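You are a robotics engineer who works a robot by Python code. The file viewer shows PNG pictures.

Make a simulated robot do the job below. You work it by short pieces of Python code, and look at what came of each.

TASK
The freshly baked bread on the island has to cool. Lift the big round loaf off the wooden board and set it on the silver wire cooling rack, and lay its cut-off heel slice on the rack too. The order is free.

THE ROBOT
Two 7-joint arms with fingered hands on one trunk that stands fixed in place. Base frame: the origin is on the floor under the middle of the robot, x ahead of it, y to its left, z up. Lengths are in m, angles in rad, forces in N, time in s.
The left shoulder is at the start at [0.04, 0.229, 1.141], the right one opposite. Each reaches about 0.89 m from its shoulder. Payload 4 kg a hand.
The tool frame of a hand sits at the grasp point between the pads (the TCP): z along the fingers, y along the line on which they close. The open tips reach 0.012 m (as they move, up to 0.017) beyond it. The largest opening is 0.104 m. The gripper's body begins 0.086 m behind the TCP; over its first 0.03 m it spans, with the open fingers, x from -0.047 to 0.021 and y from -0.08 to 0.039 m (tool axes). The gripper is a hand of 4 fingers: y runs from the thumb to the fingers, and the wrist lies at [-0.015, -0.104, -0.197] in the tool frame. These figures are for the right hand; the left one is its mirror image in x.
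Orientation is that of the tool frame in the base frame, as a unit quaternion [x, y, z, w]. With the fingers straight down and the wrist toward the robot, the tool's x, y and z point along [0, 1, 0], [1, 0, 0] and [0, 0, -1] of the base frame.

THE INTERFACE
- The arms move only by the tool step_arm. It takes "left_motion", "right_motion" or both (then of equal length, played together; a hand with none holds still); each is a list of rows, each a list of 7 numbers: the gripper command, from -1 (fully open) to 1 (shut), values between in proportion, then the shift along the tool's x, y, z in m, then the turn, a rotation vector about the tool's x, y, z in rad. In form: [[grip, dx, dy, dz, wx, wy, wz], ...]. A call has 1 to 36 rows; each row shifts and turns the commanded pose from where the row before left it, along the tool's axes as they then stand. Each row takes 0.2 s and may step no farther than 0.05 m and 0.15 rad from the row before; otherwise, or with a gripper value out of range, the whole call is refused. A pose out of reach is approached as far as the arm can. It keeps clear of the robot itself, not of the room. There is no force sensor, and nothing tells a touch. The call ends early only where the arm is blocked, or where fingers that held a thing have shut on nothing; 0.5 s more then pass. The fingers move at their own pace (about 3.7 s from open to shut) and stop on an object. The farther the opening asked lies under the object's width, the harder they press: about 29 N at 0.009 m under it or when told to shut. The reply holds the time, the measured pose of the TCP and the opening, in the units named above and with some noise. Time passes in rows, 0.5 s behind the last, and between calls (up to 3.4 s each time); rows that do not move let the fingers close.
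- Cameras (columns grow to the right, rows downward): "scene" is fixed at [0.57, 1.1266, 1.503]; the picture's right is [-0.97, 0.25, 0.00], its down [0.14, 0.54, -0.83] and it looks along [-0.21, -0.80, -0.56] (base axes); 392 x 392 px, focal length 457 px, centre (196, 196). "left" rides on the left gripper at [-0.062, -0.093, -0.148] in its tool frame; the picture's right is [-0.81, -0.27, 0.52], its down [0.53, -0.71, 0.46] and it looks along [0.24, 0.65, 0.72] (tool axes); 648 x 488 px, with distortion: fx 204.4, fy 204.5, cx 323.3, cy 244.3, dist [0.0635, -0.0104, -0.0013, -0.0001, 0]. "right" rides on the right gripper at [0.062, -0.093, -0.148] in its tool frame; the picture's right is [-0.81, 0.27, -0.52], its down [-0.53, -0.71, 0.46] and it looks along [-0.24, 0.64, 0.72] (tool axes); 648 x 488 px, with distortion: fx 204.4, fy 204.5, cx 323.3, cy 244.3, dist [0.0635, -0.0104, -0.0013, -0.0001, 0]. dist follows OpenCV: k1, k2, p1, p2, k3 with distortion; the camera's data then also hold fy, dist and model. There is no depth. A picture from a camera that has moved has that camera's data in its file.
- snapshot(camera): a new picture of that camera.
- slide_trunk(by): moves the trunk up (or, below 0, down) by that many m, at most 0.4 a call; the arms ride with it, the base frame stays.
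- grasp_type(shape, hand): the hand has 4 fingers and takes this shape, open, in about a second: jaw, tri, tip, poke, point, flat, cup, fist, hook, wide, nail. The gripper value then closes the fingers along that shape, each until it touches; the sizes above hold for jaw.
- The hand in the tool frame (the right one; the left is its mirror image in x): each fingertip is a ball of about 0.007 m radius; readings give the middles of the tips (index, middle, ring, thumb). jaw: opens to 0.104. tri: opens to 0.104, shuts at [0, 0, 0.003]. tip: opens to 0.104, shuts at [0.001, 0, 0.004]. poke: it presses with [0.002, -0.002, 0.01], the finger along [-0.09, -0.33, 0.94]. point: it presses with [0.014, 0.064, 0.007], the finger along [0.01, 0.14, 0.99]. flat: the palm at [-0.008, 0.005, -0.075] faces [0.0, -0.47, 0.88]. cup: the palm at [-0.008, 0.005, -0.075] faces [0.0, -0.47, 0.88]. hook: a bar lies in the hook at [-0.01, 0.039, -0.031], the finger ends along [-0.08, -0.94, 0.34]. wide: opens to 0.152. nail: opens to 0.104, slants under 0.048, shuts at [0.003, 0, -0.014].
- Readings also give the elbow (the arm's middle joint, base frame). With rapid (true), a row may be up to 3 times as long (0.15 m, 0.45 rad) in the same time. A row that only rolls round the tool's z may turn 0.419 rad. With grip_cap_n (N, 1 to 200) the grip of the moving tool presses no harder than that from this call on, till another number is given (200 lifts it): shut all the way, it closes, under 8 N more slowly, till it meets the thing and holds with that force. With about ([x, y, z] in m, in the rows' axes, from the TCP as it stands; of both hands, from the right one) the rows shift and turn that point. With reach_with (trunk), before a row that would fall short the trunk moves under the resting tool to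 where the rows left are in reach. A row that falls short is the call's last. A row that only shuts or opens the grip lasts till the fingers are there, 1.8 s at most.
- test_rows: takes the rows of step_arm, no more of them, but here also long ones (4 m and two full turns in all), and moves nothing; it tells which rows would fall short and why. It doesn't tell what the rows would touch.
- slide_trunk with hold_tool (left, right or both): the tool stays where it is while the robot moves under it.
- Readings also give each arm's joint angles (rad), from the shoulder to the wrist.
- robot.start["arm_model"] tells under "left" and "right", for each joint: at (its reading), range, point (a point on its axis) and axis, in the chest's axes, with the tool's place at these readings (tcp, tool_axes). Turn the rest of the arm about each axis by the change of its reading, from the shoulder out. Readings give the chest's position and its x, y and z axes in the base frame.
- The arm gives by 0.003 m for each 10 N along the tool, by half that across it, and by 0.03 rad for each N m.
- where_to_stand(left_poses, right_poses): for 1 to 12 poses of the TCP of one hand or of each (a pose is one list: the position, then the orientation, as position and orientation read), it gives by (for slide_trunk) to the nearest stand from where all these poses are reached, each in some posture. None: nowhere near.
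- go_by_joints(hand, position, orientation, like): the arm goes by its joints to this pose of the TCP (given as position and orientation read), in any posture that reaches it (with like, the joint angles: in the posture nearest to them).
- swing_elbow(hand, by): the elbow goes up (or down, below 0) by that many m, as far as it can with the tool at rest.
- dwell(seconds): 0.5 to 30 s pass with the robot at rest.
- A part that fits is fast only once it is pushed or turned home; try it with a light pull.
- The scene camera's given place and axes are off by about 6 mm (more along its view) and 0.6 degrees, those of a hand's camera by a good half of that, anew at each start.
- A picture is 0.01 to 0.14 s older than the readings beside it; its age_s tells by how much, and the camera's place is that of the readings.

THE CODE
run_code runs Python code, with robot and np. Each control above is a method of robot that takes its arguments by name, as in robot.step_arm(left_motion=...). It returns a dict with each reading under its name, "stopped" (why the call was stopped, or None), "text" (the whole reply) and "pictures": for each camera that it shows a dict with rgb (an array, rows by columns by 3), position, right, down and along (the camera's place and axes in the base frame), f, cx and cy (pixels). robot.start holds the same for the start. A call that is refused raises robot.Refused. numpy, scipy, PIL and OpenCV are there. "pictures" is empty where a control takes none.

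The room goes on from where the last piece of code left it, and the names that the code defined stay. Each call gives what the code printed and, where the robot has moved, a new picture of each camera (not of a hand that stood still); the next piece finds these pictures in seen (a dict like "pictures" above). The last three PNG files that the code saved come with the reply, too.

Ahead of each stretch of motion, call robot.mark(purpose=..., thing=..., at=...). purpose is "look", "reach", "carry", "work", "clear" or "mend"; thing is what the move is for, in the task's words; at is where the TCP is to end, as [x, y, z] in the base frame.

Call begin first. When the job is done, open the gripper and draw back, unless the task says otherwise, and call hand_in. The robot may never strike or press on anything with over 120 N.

Request:
begin()

```text
The code runs in /workdir/runs/start0.
time: 0.0
left_position: [0.4058, 0.4286, 1.1637]
left_orientation: [0.709, 0.705, 0.002, -0.001]
left_gripper_width: 0.1035
left_shape: jaw
left_fingertips: [[-0.0063, 0.058, 0.0027], [0.011, 0.0588, 0.0041], [0.0285, 0.06, 0.0008], [0.0002, -0.0592, 0.0015]]
left_joint angles: [0.471, 1.709, 0.182, 2.056, 1.686, -1.499, 0.501]
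left_elbow: [0.0413, 0.5663, 1.2003]
right_position: [0.4781, 0.0519, 1.1941]
right_orientation: [0.708, 0.706, 0.0, 0.001]
right_gripper_width: 0.1037
right_shape: jaw
right_fingertips: [[0.0052, 0.0583, 0.0031], [-0.0113, 0.0584, 0.0043], [-0.0279, 0.0588, -0.0003], [0.0002, -0.0586, 0.0019]]
right_joint angles: [2.094, 0.206, -1.388, 1.689, -1.686, 1.742, -1.681]
right_elbow: [0.3366, -0.2707, 1.32]
trunk travel left (down, up): [-0.347, 0.16]
chest position: [0.0154, -0.0004, 1.1417]
chest axes: [[0.9999, -0.0003, -0.0134], [0.0002, 1.0, 0.0], [0.0134, 0.0, 0.9999]]
at 0 s; pictures: scene, right, left
```

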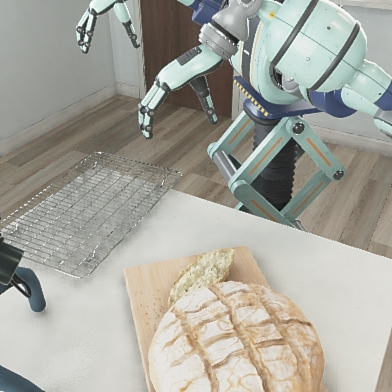

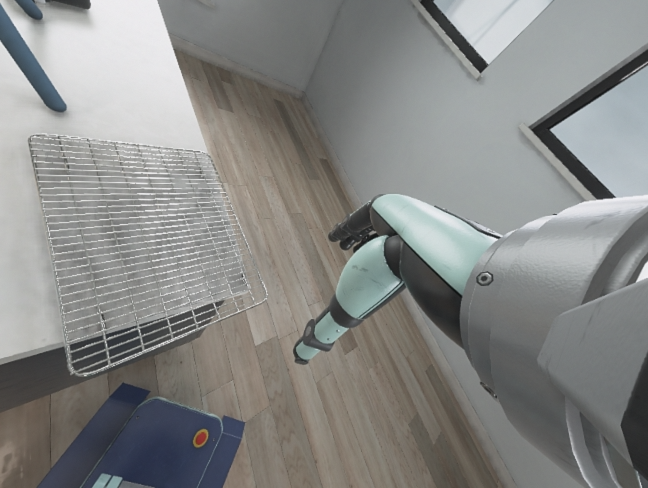

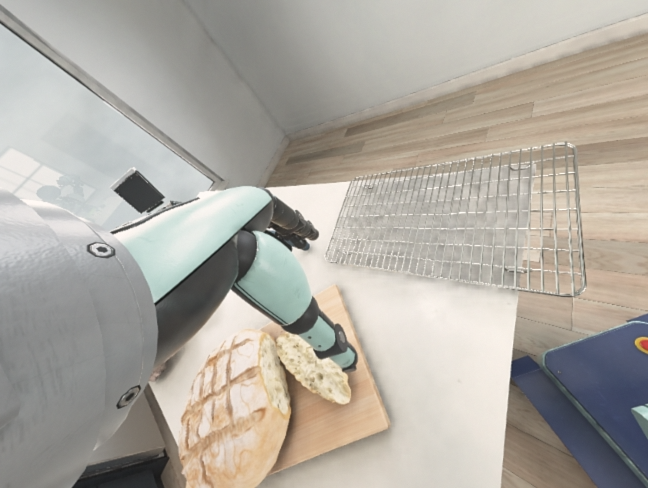

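```python
import numpy as np, cv2
from PIL import Image
print(robot.start.keys())
print(robot.start['text'])
for k,p in robot.start['pictures'].items():
    print(k,{a:(b if a!='rgb' else b.shape) for a,b in p.items()})
    im=Image.fromarray(p['rgb']); s=3 if k=='scene' else 2
    im.resize((im.width*s,im.height*s),Image.LANCZOS).save(f'{k}0.png')
print(robot.start['arm_model'])
```

```text
dict_keys(['stopped', 'text', 'time', 'left_position', 'left_orientation', 'left_gripper_width', 'left_shape', 'left_fingertips', 'left_joint angles', 'left_elbow', 'right_position', 'right_orientation', 'right_gripper_width', 'right_shape', 'right_fingertips', 'right_joint angles', 'right_elbow', 'trunk travel left (down, up)', 'chest position', 'chest axes', 'pictures', 'arm_model'])
time: 0.0
left_position: [0.4058, 0.4286, 1.1637]
left_orientation: [0.709, 0.705, 0.002, -0.001]
left_gripper_width: 0.1035
left_shape: jaw
left_fingertips: [[-0.0063, 0.058, 0.0027], [0.011, 0.0588, 0.0041], [0.0285, 0.06, 0.0008], [0.0002, -0.0592, 0.0015]]
left_joint angles: [0.471, 1.709, 0.182, 2.056, 1.686, -1.499, 0.501]
left_elbow: [0.0413, 0.5663, 1.2003]
right_position: [0.4781, 0.0519, 1.1941]
right_orientation: [0.708, 0.706, 0.0, 0.001]
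right_gripper_width: 0.1037
right_shape: jaw
right_fingertips: [[0.0052, 0.0583, 0.0031], [-0.0113, 0.0584, 0.0043], [-0.0279, 0.0588, -0.0003], [0.0002, -0.0586, 0.0019]]
right_joint angles: [2.094, 0.206, -1.388, 1.689, -1.686, 1.742, -1.681]
right_elbow: [0.3366, -0.2707, 1.32]
trunk travel left (down, up): [-0.347, 0.16]
chest position: [0.0154, -0.0004, 1.1417]
chest axes: [[0.9999, -0.0003, -0.0134], [0.0002, 1.0, 0.0], [0.0134, 0.0, 0.9999]]
scene {'position': array([0.57  , 1.1266, 1.503 ]), 'right': array([-0.9674,  0.2534,  0.    ]), 'down': array([ 0.1426,  0.5444, -0.8266]), 'along': array([-0.2095, -0.7996, -0.5628]), 'f': 457.4, 'cx': 196.0, 'cy': 196.0, 'age_s': 0.105, 'rgb': (392, 392, 3)}
right {'position': array([0.3851, 0.1128, 1.3413]), 'right': array([ 0.276 , -0.8091,  0.5189]), 'down': array([-0.7131, -0.5344, -0.4539]), 'along': array([ 0.6444, -0.2448, -0.7244]), 'f': 204.4, 'cx': 323.3, 'cy': 244.3, 'fy': 204.5, 'dist': array([ 0.0635, -0.0104, -0.0013, -0.0001,  0.    ]), 'model': 'radial', 'age_s': 0.094, 'rgb': (488, 648, 3)}
left {'position': array([0.3135, 0.3656, 1.3123]), 'right': array([-0.2772, -0.8072, -0.5212]), 'down': array([-0.7104,  0.5373, -0.4544]), 'along': array([ 0.6468,  0.2443, -0.7224]), 'f': 204.4, 'cx': 323.3, 'cy': 244.3, 'fy': 204.5, 'dist': array([ 0.0635, -0.0104, -0.0013, -0.0001,  0.    ]), 'model': 'radial', 'age_s': 0.083, 'rgb': (488, 648, 3)}
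{'left': {'at': [0.47072, 1.70868, 0.18151, 2.05565, 1.68512, -1.50011, 0.50161], 'range': [[-1.15192, 2.96706], [-0.40143, 2.56563], [-2.56563, 2.56563], [0.03491, 2.51327], [-2.86234, 2.86234], [-2.00713, 2.00713], [-3.00197, 3.00197]], 'point': [[0.0247, 0.1579, 0.0007], [0.0247, 0.2289, 0.0007], [0.0181, 0.3312, 0.0133], [0.0266, 0.5693, 0.0614], [0.1094, 0.5468, 0.1227], [0.2652, 0.4431, 0.2274], [0.2995, 0.4432, 0.1844]], 'axis': [[0.0, -1.0, 0.0], [0.8851, 0.0, 0.4654], [0.064, -0.9905, -0.1217], [0.6131, 0.1353, -0.7783], [-0.7265, 0.4836, -0.4883], [-0.3783, -0.8746, -0.3034], [-0.6236, -0.0014, 0.7817]], 'slides': [False, False, False, False, False, False, False], 'tcp': [0.375, 0.4286, 0.0331], 'tool_axes': [[0.0028, 1.0, 0.004], [0.9996, -0.0029, 0.0276], [0.0276, 0.004, -0.9996]]}, 'right': {'at': [2.09474, 0.20612, -1.38666, 1.69, -1.68529, 1.74166, -1.68023], 'range': [[-1.15192, 2.96706], [-0.40143, 2.56563], [-2.56563, 2.56563], [0.03491, 2.51327], [-2.86234, 2.86234], [-2.00713, 2.00713], [-3.00197, 3.00197]], 'point': [[0.0247, -0.158, 0.0007], [0.0247, -0.2289, 0.0007], [0.1116, -0.2501, 0.0525], [0.3168, -0.2702, 0.1812], [0.3403, -0.174, 0.2174], [0.3357, 0.0362, 0.26], [0.37, 0.0361, 0.217]], 'axis': [[0.0, -1.0, 0.0], [0.5118, 0.0, -0.8591], [0.8409, -0.2047, 0.501], [-0.5354, -0.1792, 0.8254], [-0.0214, 0.9798, 0.1989], [-0.7777, 0.1087, -0.6192], [0.6228, -0.0012, -0.7824]], 'slides': [False, False, False, False, False, False, False], 'tcp': [0.4454, 0.0509, 0.0656], 'tool_axes': [[0.0004, 1.0, -0.0012], [0.9996, -0.0004, 0.0265], [0.0265, -0.0012, -0.9996]]}}
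at 0 s; pictures: scene0.png, right0.png, left0.png
```

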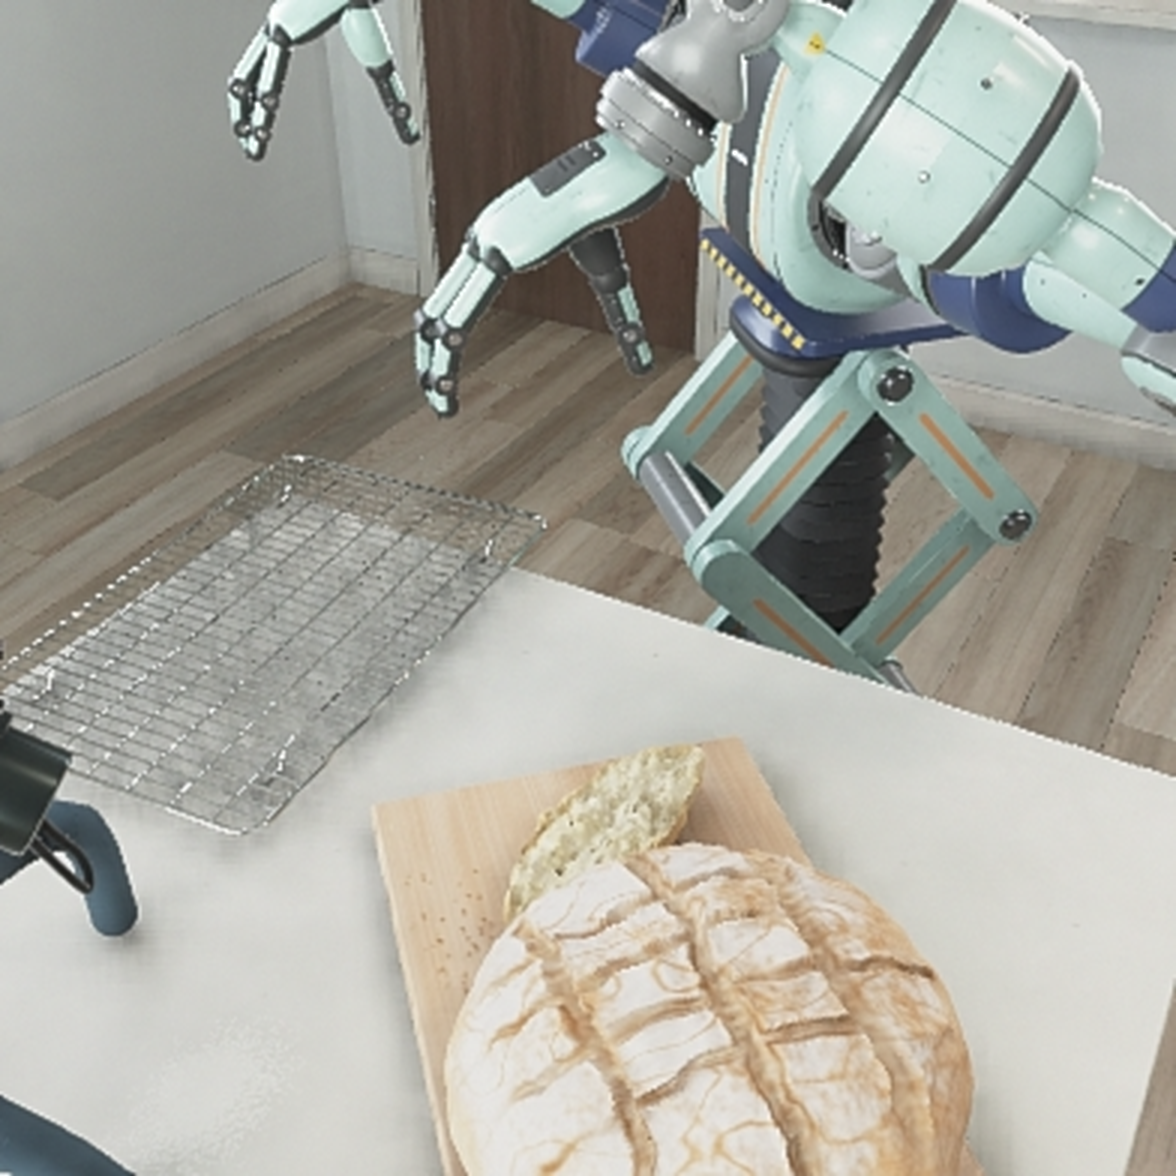

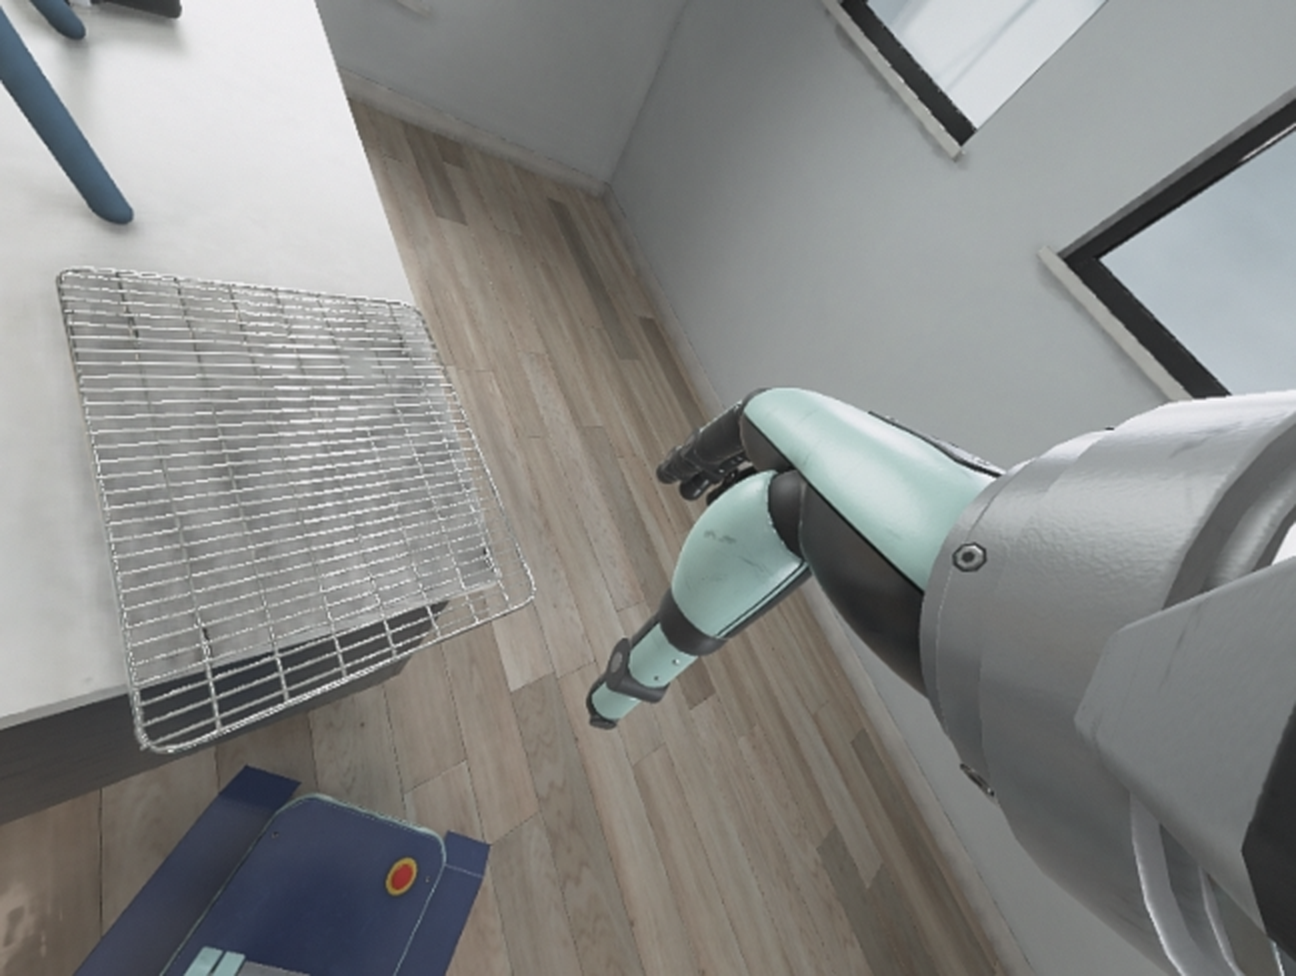

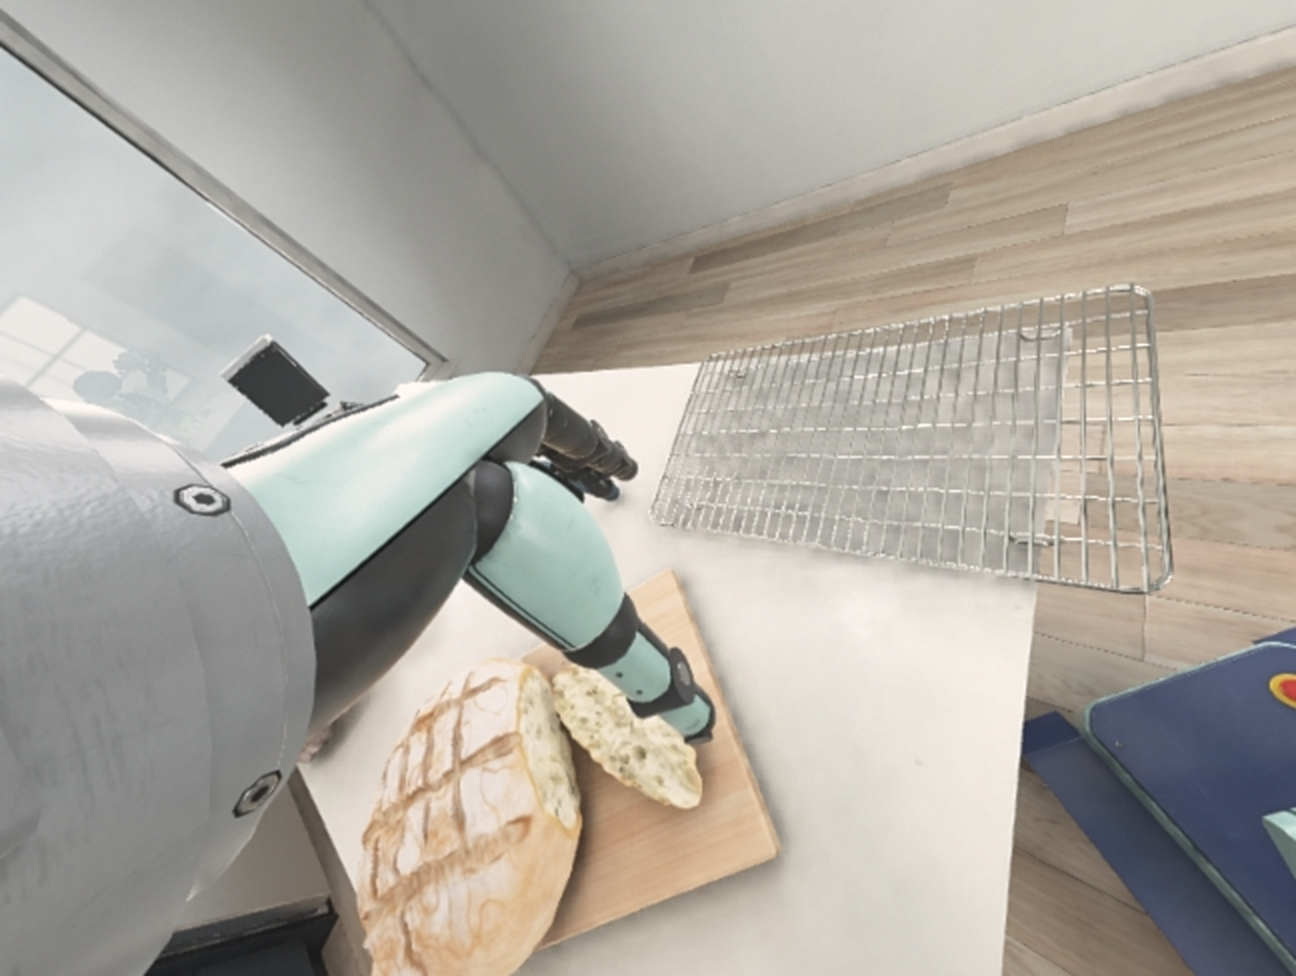

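```python
from scipy.spatial.transform import Rotation as Rot
P0=robot.start['pictures']
def Kd(p):
    K=np.array([[p['f'],0,p['cx']],[0,p.get('fy',p['f']),p['cy']],[0,0,1.]])
    return K,np.array(p.get('dist',np.zeros(5)),float)
def ray(p,u,v):
    K,d=Kd(p)
    x,y=cv2.undistortPointsIter(np.array([[[u,v]]],float),K,d,None,None,(3,100,1e-9))[0,0]
    r=x*p['right']+y*p['down']+p['along']
    return np.array(p['position']),r/np.linalg.norm(r)
def proj(p,X):
    X=np.atleast_2d(np.array(X,float))-p['position']
    c=np.stack([X@p['right'],X@p['down'],X@p['along']],1)
    K,d=Kd(p)
    uv,_=cv2.projectPoints(c,np.zeros(3),np.zeros(3),K,d)
    uv=uv[:,0]
    r=np.hypot(c[:,0],c[:,1])/np.maximum(c[:,2],1e-6)
    uv[(c[:,2]<0.005)|(r>2.5)]=np.nan
    return uv
def onz(p,u,v,z):
    o,r=ray(p,u,v); return o+r*(z-o[2])/r[2]
def tri(obs):
    A=np.zeros((3,3));b=np.zeros(3);R=[]
    for p,u,v in obs:
        o,r=ray(p,u,v);M=np.eye(3)-np.outer(r,r);A+=M;b+=M@o;R.append((o,M))
    X=np.linalg.solve(A,b)
    return X,[round(float(np.linalg.norm(M@(X-o))),4) for o,M in R]
np.set_printoptions(precision=4,suppress=True,linewidth=150)
S,L,R=P0['scene'],P0['left'],P0['right']
def s(u,v): return (S,u/3,v/3)
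def l(u,v): return (L,u/2,v/2)
def r(u,v): return (R,u/2,v/2)
print('board c1',tri([s(374,805),l(672,569)]))
print('board c2',tri([s(738,737),l(779,851)]))
print('rack near left',tri([s(547,520),l(1168,588),r(143,748)]))
print('rack near right',tri([s(292,455),l(1147,286),r(534,600)]))
print('rack far left',tri([s(243,835),l(652,520),r(60,271)]))
print('rack far right',tri([l(708,355),r(417,304)]))
print('island corner',tri([s(292,490),l(1070,325),r(497,582)]))
print('slice tip',tri([s(697,747),l(692,806)]))
print('blue foot',tri([s(115,935),r(125,220)]))
def crop(p,u0,v0,u1,v1,sc,name,grid=20):
    im=Image.fromarray(p['rgb']).crop((u0,v0,u1,v1)).resize(((u1-u0)*sc,(v1-v0)*sc),Image.BICUBIC)
    a=np.array(im)
    if grid:
        for u in range((u0//grid+1)*grid,u1,grid):
            x=int((u-u0+.5)*sc); cv2.line(a,(x,0),(x,10),(255,0,0),1); cv2.putText(a,str(u),(x-12,22),0,0.4,(255,0,0),1)
        for v in range((v0//grid+1)*grid,v1,grid):
            y=int((v-v0+.5)*sc); cv2.line(a,(0,y),(10,y),(255,0,0),1); cv2.putText(a,str(v),(12,y+4),0,0.4,(255,0,0),1)
        for u in range((u0//grid+1)*grid,u1,grid):
            for v in range((v0//grid+1)*grid,v1,grid):
                cv2.circle(a,(int((u-u0+.5)*sc),int((v-v0+.5)*sc)),1,(255,0,0),-1)
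    Image.fromarray(a).save(name); return a
crop(L,160,280,400,488,5,'a.png');crop(S,110,230,340,392,5,'b.png');
```

```text
board c1 (array([0.5389, 0.5021, 0.9269]), [0.0014, 0.0014])
board c2 (array([0.3033, 0.5004, 0.9293]), [0.0031, 0.0031])
rack near left (array([0.3594, 0.2071, 0.9269]), [0.0037, 0.0049, 0.0017])
rack near right (array([0.5478, 0.0396, 0.9217]), [0.0053, 0.0023, 0.0032])
rack far left (array([0.6145, 0.503 , 0.9192]), [0.005, 0.0038, 0.0062])
rack far right (array([0.8025, 0.3355, 0.9265]), [0.003, 0.003])
island corner (array([0.5537, 0.0822, 0.9117]), [0.0039, 0.0026, 0.006])
slice tip (array([0.3437, 0.5395, 0.9623]), [0.0049, 0.0049])
blue foot (array([0.6956, 0.5414, 0.9007]), [0.0007, 0.0007])
at 0 s; pictures: a.png, b.png
```

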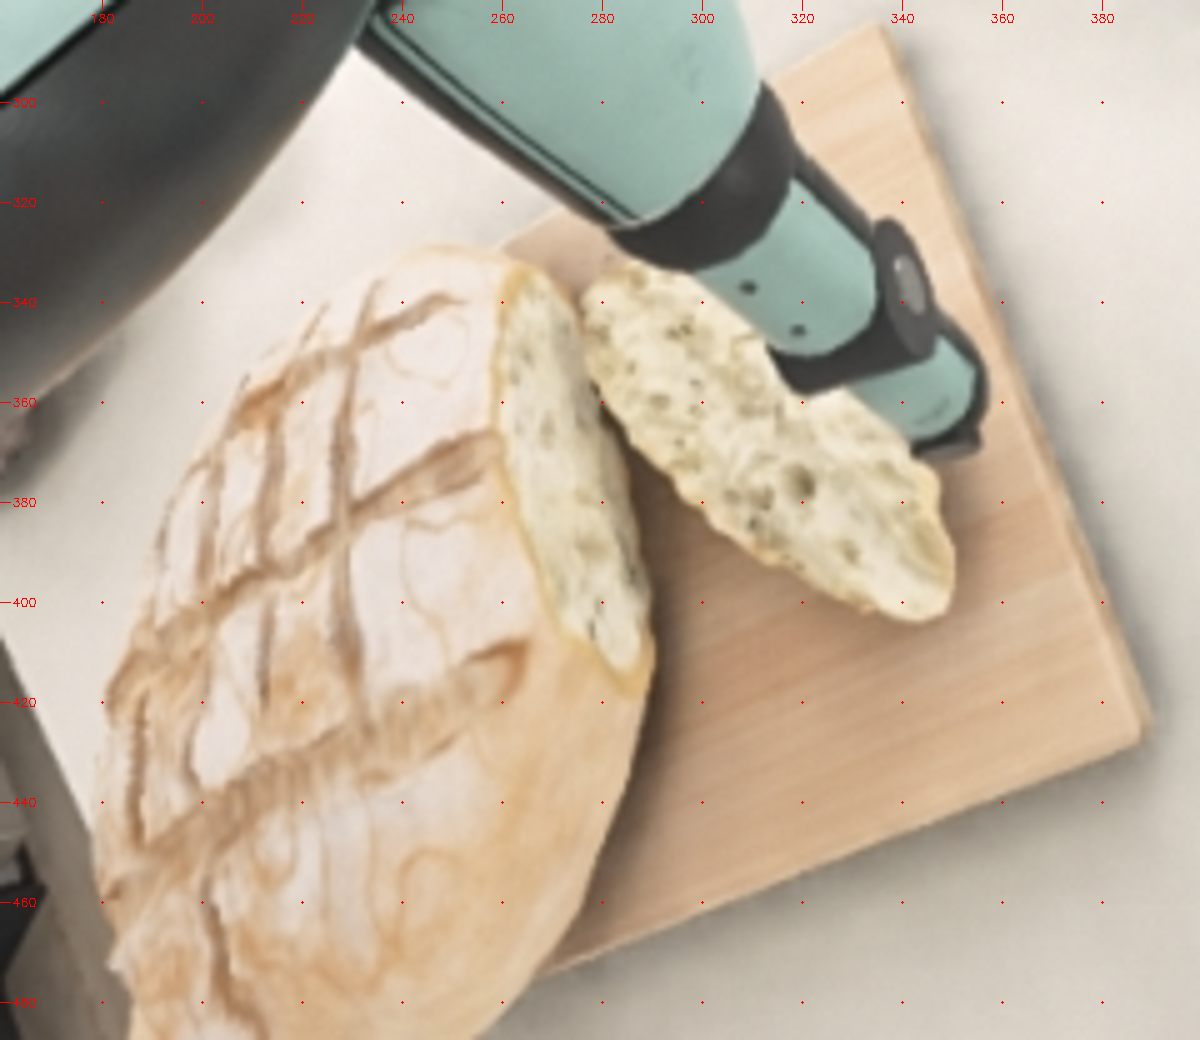

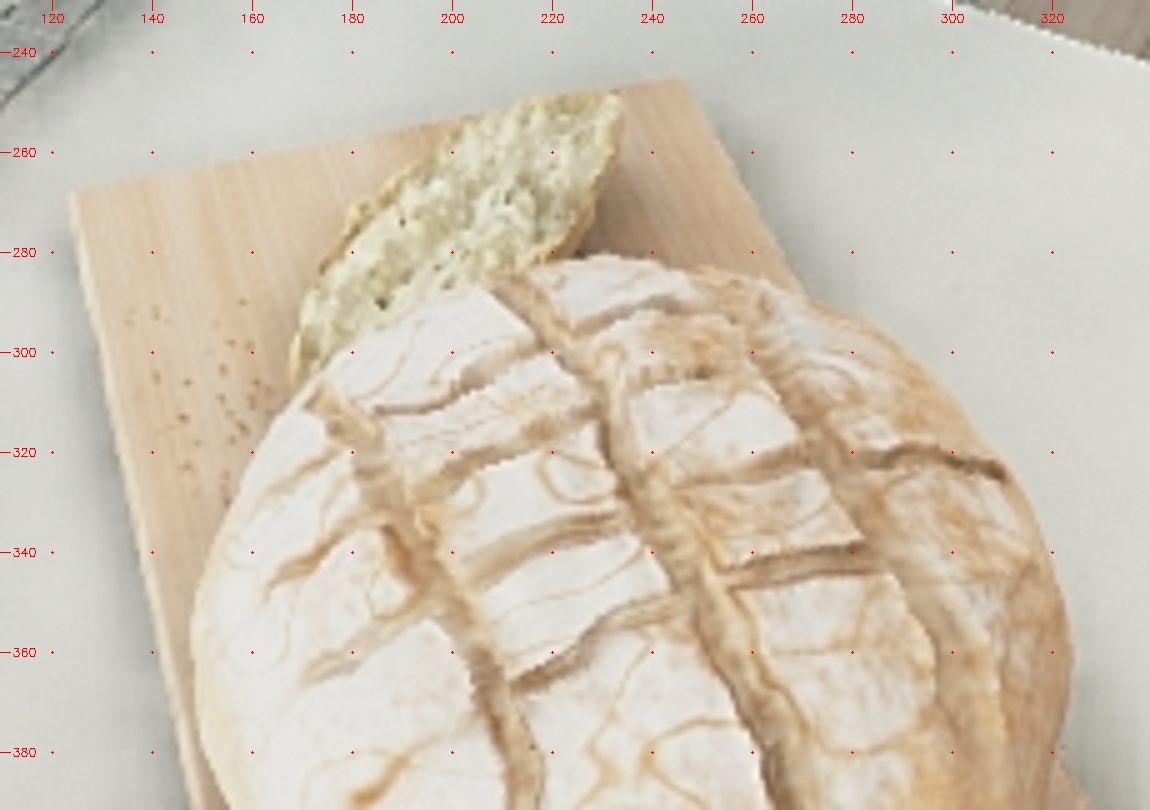

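```python
def ortho(p,z,x0=0.1,x1=0.95,y0=-0.05,y1=1.0,res=0.001,name=None):
    xs=np.arange(x1,x0,-res);ys=np.arange(y1,y0,-res)
    Y,X=np.meshgrid(ys,xs)
    uv=proj(p,np.stack([X.ravel(),Y.ravel(),np.full(X.size,z)],1))
    uv=np.nan_to_num(uv,nan=-100).astype(np.float32)
    a=cv2.remap(p['rgb'],uv[:,0].reshape(X.shape)-0.5,uv[:,1].reshape(X.shape)-0.5,cv2.INTER_CUBIC)
    st=0.1 if res>0.0006 else 0.05
    for x in np.arange(np.ceil(x0/st)*st,x1,st):
        i=int((x1-x)/res);cv2.line(a,(0,i),(a.shape[1],i),(255,0,0),1);cv2.putText(a,f'{x:.2f}',(2,i-3),0,0.45,(0,0,255),1)
    for y in np.arange(np.ceil(y0/st)*st,y1,st):
        j=int((y1-y)/res);cv2.line(a,(j,0),(j,a.shape[0]),(255,0,0),1);cv2.putText(a,f'{y:.2f}',(j+2,12),0,0.45,(0,0,255),1)
    if name: Image.fromarray(a).save(name)
    return a
ortho(S,0.915,name='a.png');ortho(L,0.915,name='b.png');ortho(R,0.915,name='c.png');
```

```text
at 0 s; pictures: a.png, b.png, c.png
```

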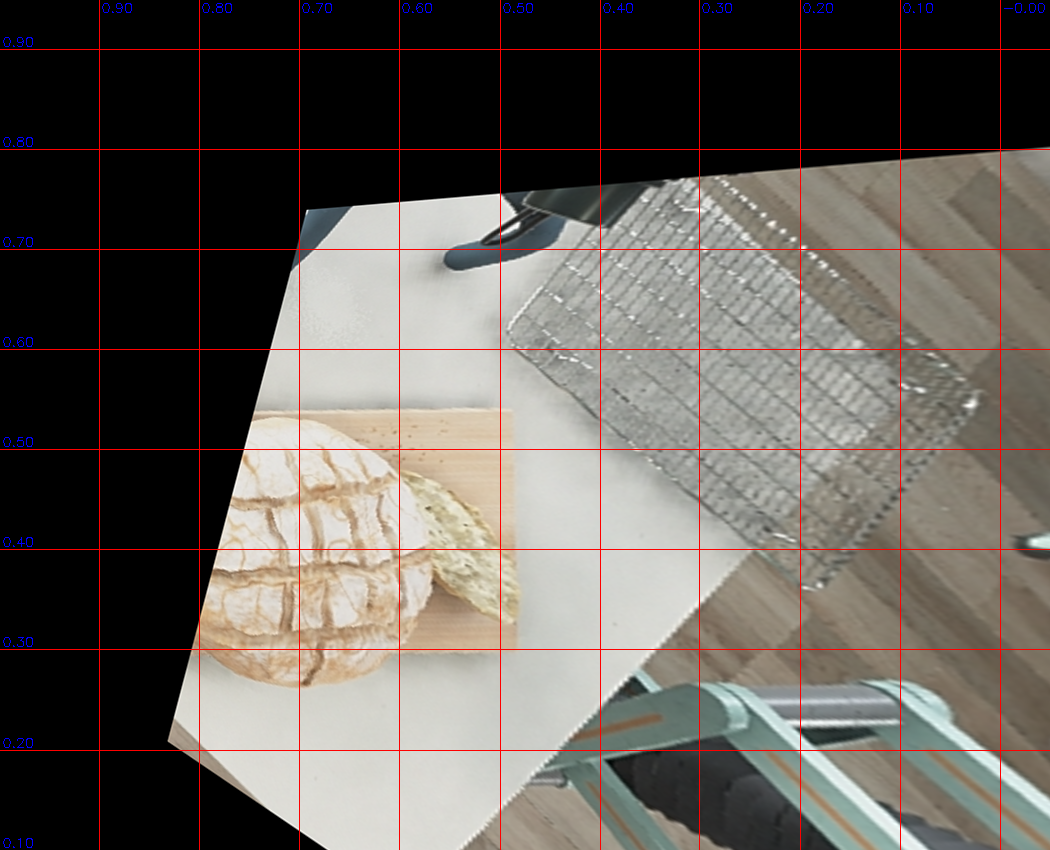

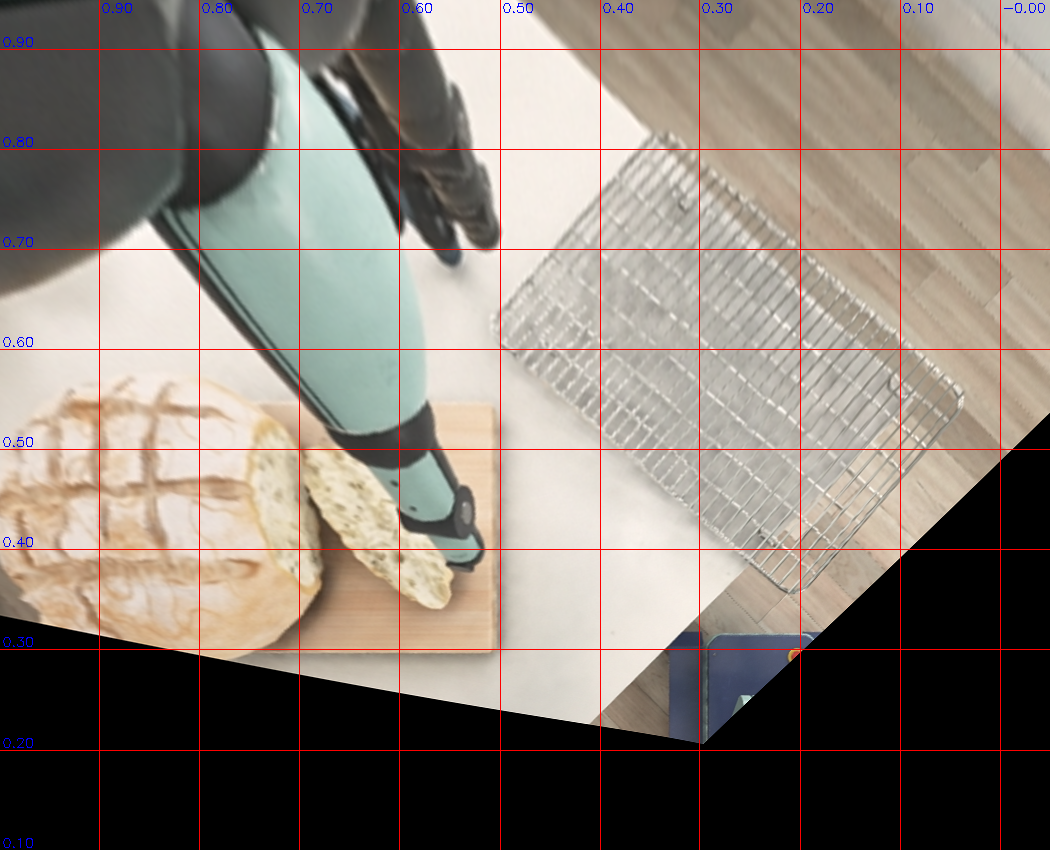

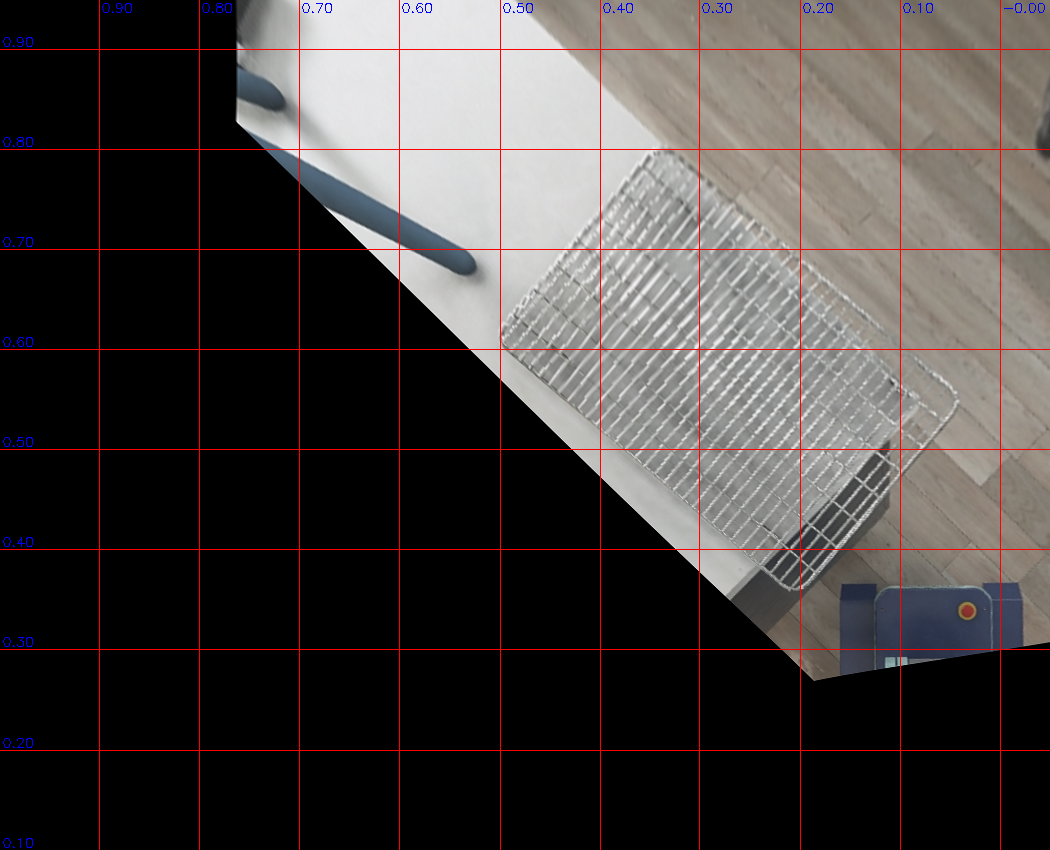

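```python
def t2(a,b): 
    X,e=tri([(S,a[0]+.5,a[1]+.5),(L,b[0]+.5,b[1]+.5)]); print(a,b,X,e); return X
for a,b in [((175,310),(250,339)),((210,285),(258,367)),((258,287),(264,409)),((222,298),(228,383)),((230,312),(228,383)),((238,332),(213,392)),((250,347),(202,399)),((275,320),(230,428)),((286,340),(213,432)),((193,328),(229,349)),((232,249),(347,401)),((186,290),(295,346)),((190,273),(310,350))]: t2(a,b)
ims=[robot.snapshot(camera='left')['pictures']['left'] for i in range(6)]
La=dict(ims[0]);La['rgb']=np.mean([i['rgb'] for i in ims],0).astype(np.uint8)
ims2=[robot.snapshot(camera='scene')['pictures']['scene'] for i in range(6)]
Sa=dict(ims2[0]);Sa['rgb']=np.mean([i['rgb'] for i in ims2],0).astype(np.uint8)
for i in ims: print(i['position'],i['along'])
a=ortho(Sa,1.0,0.25,0.6,0.45,0.95,0.0005);b=ortho(La,1.0,0.25,0.6,0.45,0.95,0.0005)
Image.fromarray(np.vstack([a,b])).save('a.png')
a=ortho(Sa,.955,0.25,0.6,0.45,0.95,0.0005);b=ortho(La,.955,0.25,0.6,0.45,0.95,0.0005)
Image.fromarray(np.vstack([a,b])).save('b.png')
```

```text
(175, 310) (250, 339) [0.4862 0.6865 1.0016] [0.0013, 0.0013]
(210, 285) (258, 367) [0.4268 0.6608 1.0108] [0.0011, 0.0011]
(258, 287) (264, 409) [0.362  0.6693 0.9975] [0.0095, 0.0095]
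(222, 298) (228, 383) [0.4221 0.7083 1.0309] [0.0004, 0.0004]
(230, 312) (228, 383) [0.4212 0.7239 1.0197] [0.0052, 0.0052]
(238, 332) (213, 392) [0.4211 0.7597 1.0205] [0.0043, 0.0043]
(250, 347) (202, 399) [0.4171 0.7864 1.0222] [0.0067, 0.0067]
(275, 320) (230, 428) [0.3615 0.7389 1.0016] [0.007, 0.007]
(286, 340) (213, 432) [0.3647 0.7762 1.005 ] [0.0095, 0.0095]
(193, 328) (229, 349) [0.4778 0.7312 1.0142] [0.0078, 0.0078]
(232, 249) (347, 401) [0.3438 0.538  0.9599] [0.0039, 0.0039]
(186, 290) (295, 346) [0.4498 0.614  0.959 ] [0.0018, 0.0018]
(190, 273) (310, 350) [0.432  0.5809 0.9612] [0.0045, 0.0045]
[0.3135 0.3656 1.3123] [ 0.6468  0.2443 -0.7224]
[0.3135 0.3656 1.3123] [ 0.6468  0.2443 -0.7224]
[0.3135 0.3656 1.3123] [ 0.6468  0.2443 -0.7224]
[0.3135 0.3656 1.3123] [ 0.6468  0.2443 -0.7224]
[0.3135 0.3656 1.3123] [ 0.6468  0.2443 -0.7224]
[0.3135 0.3656 1.3123] [ 0.6468  0.2443 -0.7224]
at 0 s; pictures: a.png, b.png
```

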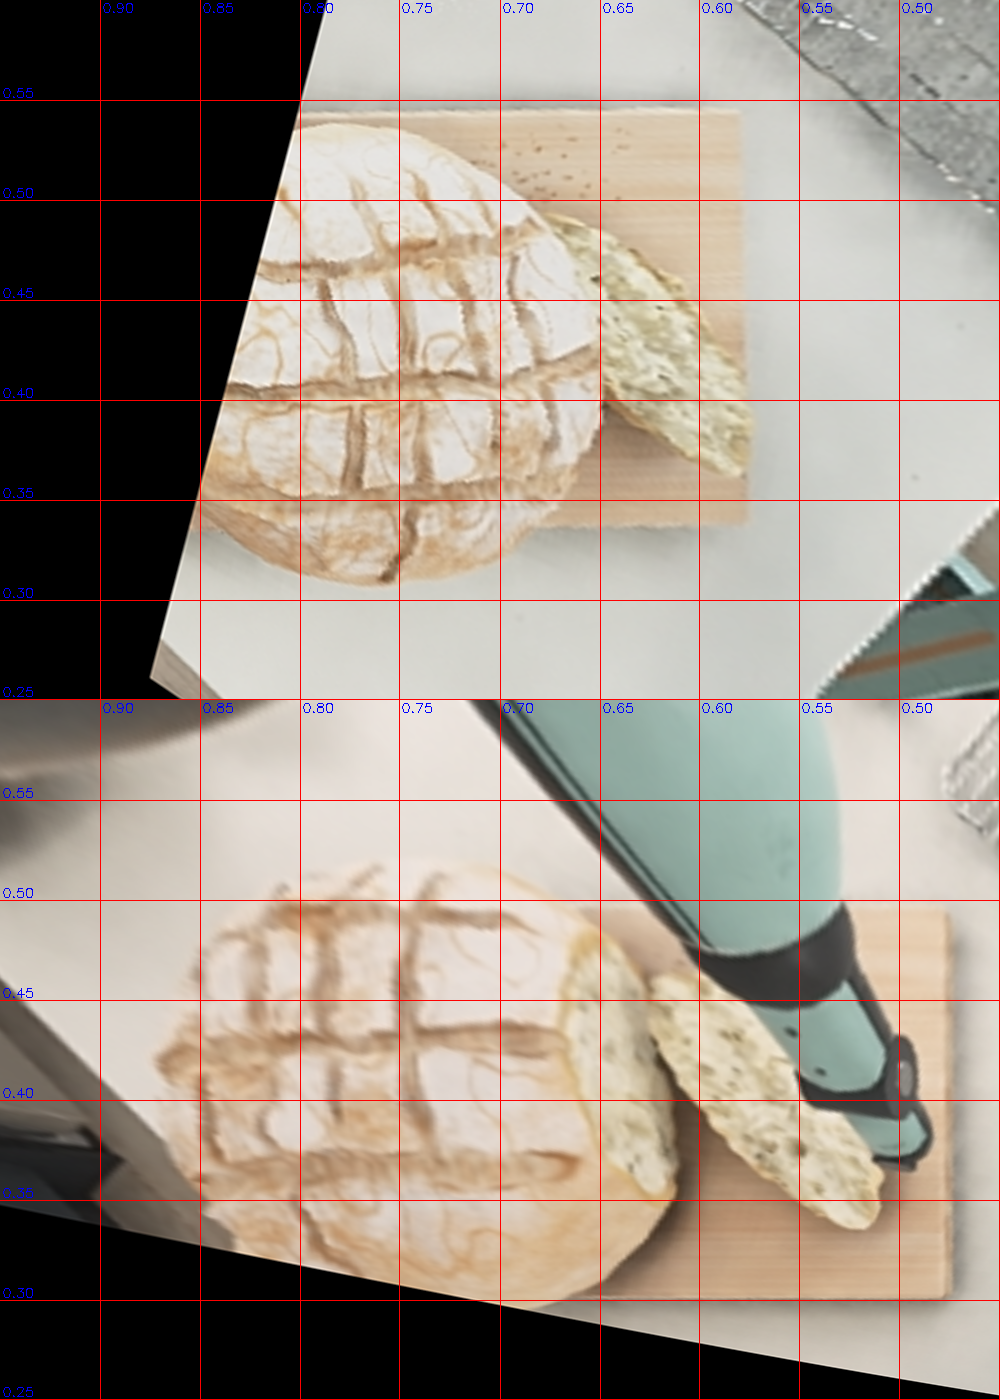

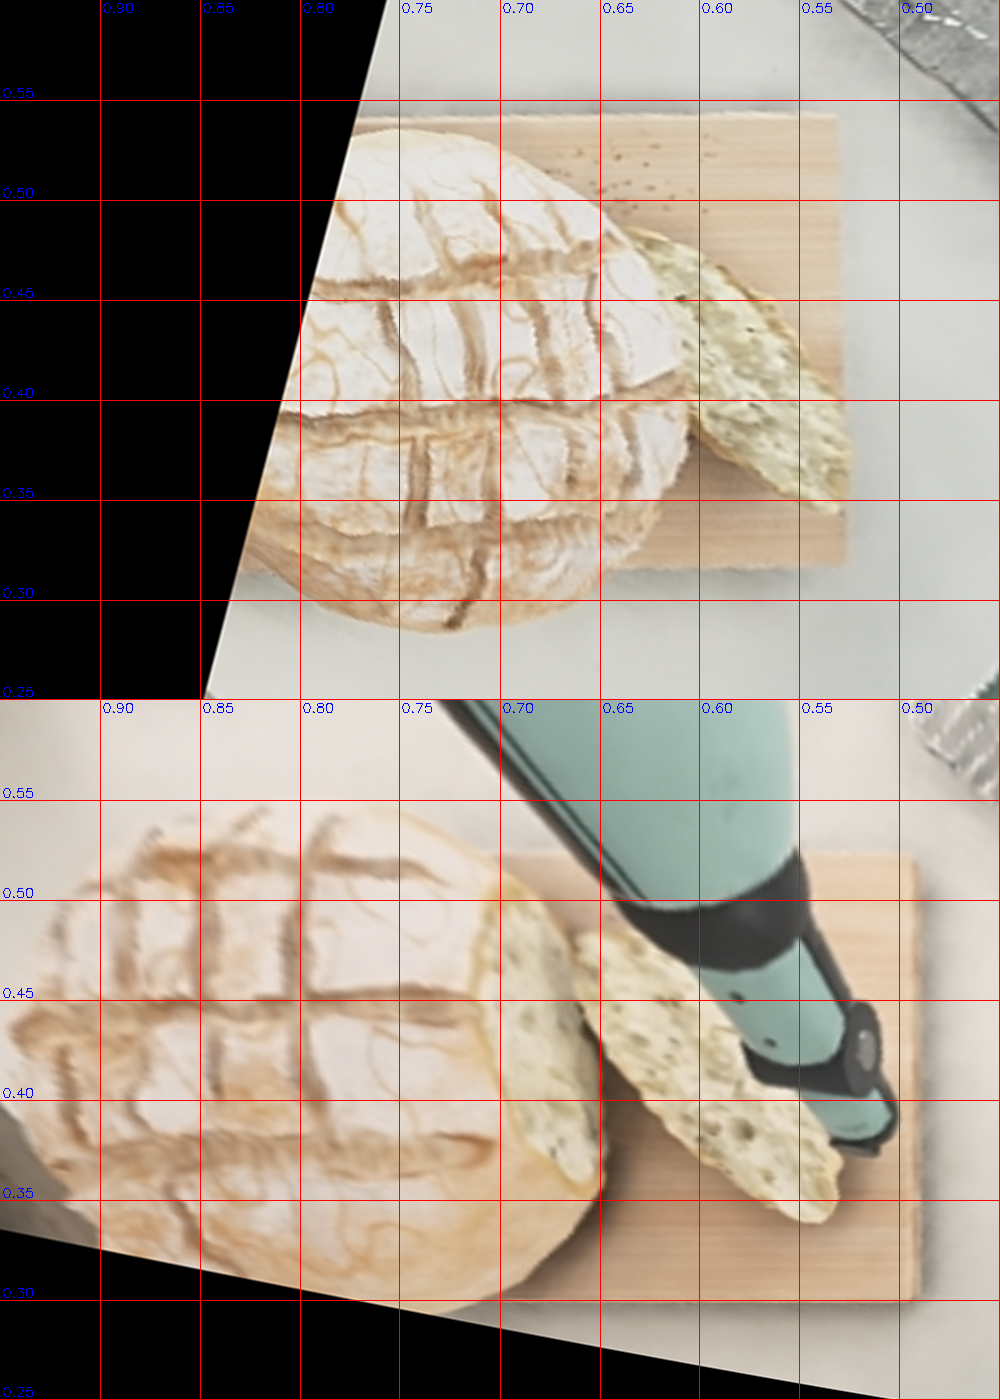

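```python
from scipy.optimize import least_squares
from scipy.spatial.transform import Slerp
AM=robot.start['arm_model']
st=robot.start
def fk(hand,q,chest=None,axes=None):
    m=AM[hand]; chest=np.array(st['chest position'] if chest is None else chest); C=np.array(st['chest axes'] if axes is None else axes).T
    Rm=np.eye(3);t=np.zeros(3);pts=[]
    for i in range(7):
        p=np.array(m['point'][i]);a=np.array(m['axis'][i]);a=a/np.linalg.norm(a)
        pts.append(chest+C@(Rm@p+t))
        Ri=Rot.from_rotvec(a*(q[i]-m['at'][i])).as_matrix()
        t=Rm@(p-Ri@p)+t;Rm=Rm@Ri
    return chest+C@(Rm@np.array(m['tcp'])+t),C@Rm@np.array(m['tool_axes']).T,np.array(pts)
def ik(hand,p,Rm,q0,chest=None,w=0.01):
    rg=np.array(AM[hand]['range']);q0=np.clip(q0,rg[:,0]+.03,rg[:,1]-.03)
    def f(q):
        a,b,_=fk(hand,q,chest)
        return np.r_[a-p,0.3*Rot.from_matrix(b@Rm.T).as_rotvec(),w*(q-q0)]
    o=least_squares(f,q0,bounds=(rg[:,0]+.02,rg[:,1]-.02));return o.x,np.linalg.norm(o.fun[:6])
def e(az): a=np.radians(az);return np.array([np.cos(a),np.sin(a),0])
def Rdown(az,tilt_y=0,tilt_x=0):
    y=e(az);z=np.array([0,0,-1.]);M=np.stack([np.cross(y,z),y,z],1)
    return M@Rot.from_euler('y',tilt_y,degrees=True).as_matrix()@Rot.from_euler('x',tilt_x,degrees=True).as_matrix()
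def pose(o,h): return np.array(o[h+'_position']),Rot.from_quat(o[h+'_orientation']).as_matrix()
def rows_from(p0,R0,poses,grips):
    rows=[];p,Rm=p0,R0
    grips=np.broadcast_to(grips,(len(poses),))
    for (p1,R1),g in zip(poses,grips):
        rows.append([float(g)]+list(map(float,Rm.T@(p1-p)))+list(map(float,Rot.from_matrix(Rm.T@R1).as_rotvec())));p,Rm=p1,R1
    return rows
def seg(a,b,n,ease=True):
    ts=np.arange(1,n+1)/n
    if ease: ts=0.5*ts+0.5*(3*ts**2-2*ts**3)
    sl=Slerp([0,1],Rot.from_matrix([a[1],b[1]]))
    return [(a[0]+(b[0]-a[0])*t,sl(min(t,1)).as_matrix()) for t in ts]
print(fk('left',st['left_joint angles'])[0])
pl=pose(st,'left')
for az in (130,-50):
    q=np.array(st['left_joint angles'])
    wps=[pl,(np.array([.415,.587,1.06]),Rdown(az)),(np.array([.415,.587,.947]),Rdown(az)),(np.array([.415,.587,1.03]),Rdown(az)),(np.array([.666,.369,1.0]),Rdown(49)),(np.array([.666,.369,.945]),Rdown(49))]
    for a,b in zip(wps,wps[1:]):
        for P in seg(a,b,8): q,er=ik('left',*P,q)
        print(az,q,round(er,4),fk('left',q)[2][3])
    print(robot.test_rows(left_motion=rows_from(*pl,wps[1:],-1))['text'])
crop(Sa,0,200,100,392,6,'a.png');crop(La,80,140,330,270,5,'b.png');crop(R,0,0,140,140,6,'c.png');
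```

```text
[0.3909 0.4278 1.1701]
130 [-0.4556  2.2096  0.2186  1.5213  1.7234 -1.7903  2.3683] 0.0001 [0.1596 0.501  1.3182]
130 [-0.6624  2.1536  0.2165  1.5825  1.6641 -1.5981  2.5116] 0.0 [0.1836 0.5124 1.2776]
130 [-0.4987  2.1885  0.2131  1.5488  1.7072 -1.7426  2.4106] 0.0 [0.1643 0.5055 1.3077]
130 [-0.9892  2.5456  0.6997  1.3516  1.4878 -1.1355  1.5616] 0.0002 [0.3004 0.4055 1.2853]
130 [-1.0797  2.5448  0.6874  1.3654  1.4141 -1.0729  1.6496] 0.0 [0.3121 0.406  1.2608]
every row is in reach
left fingertips at the last pose, as now bent (base frame): [[0.708, 0.41, 0.943], [0.696, 0.421, 0.942], [0.684, 0.433, 0.946], [0.627, 0.325, 0.944]]
-50 [ 0.6251  1.314   0.0722  1.3038  1.7348 -1.8474 -0.9331] 0.0004 [0.1147 0.5622 1.0907]
-50 [ 0.2106  1.1697  0.354   1.3676  1.6295 -1.7255 -1.0464] 0.0 [0.0942 0.5497 1.0261]
-50 [ 0.4614  1.2846  0.1934  1.3322  1.7149 -1.8102 -0.9591] 0.0001 [0.1077 0.5606 1.0734]
-50 [ 1.13    0.5242 -0.5498  1.351   0.2675 -1.8773  0.9751] 0.0001 [0.3281 0.3871 1.0349]
-50 [ 1.0258  0.5322 -0.5541  1.3652  0.2521 -1.7968  1.0216] 0.0 [0.3143 0.3895 1.0062]
every row is in reach
left fingertips at the last pose, as now bent (base frame): [[0.708, 0.41, 0.943], [0.696, 0.421, 0.942], [0.684, 0.433, 0.946], [0.627, 0.325, 0.944]]
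at 0 s; pictures: scene, a.png, b.png, c.png
```

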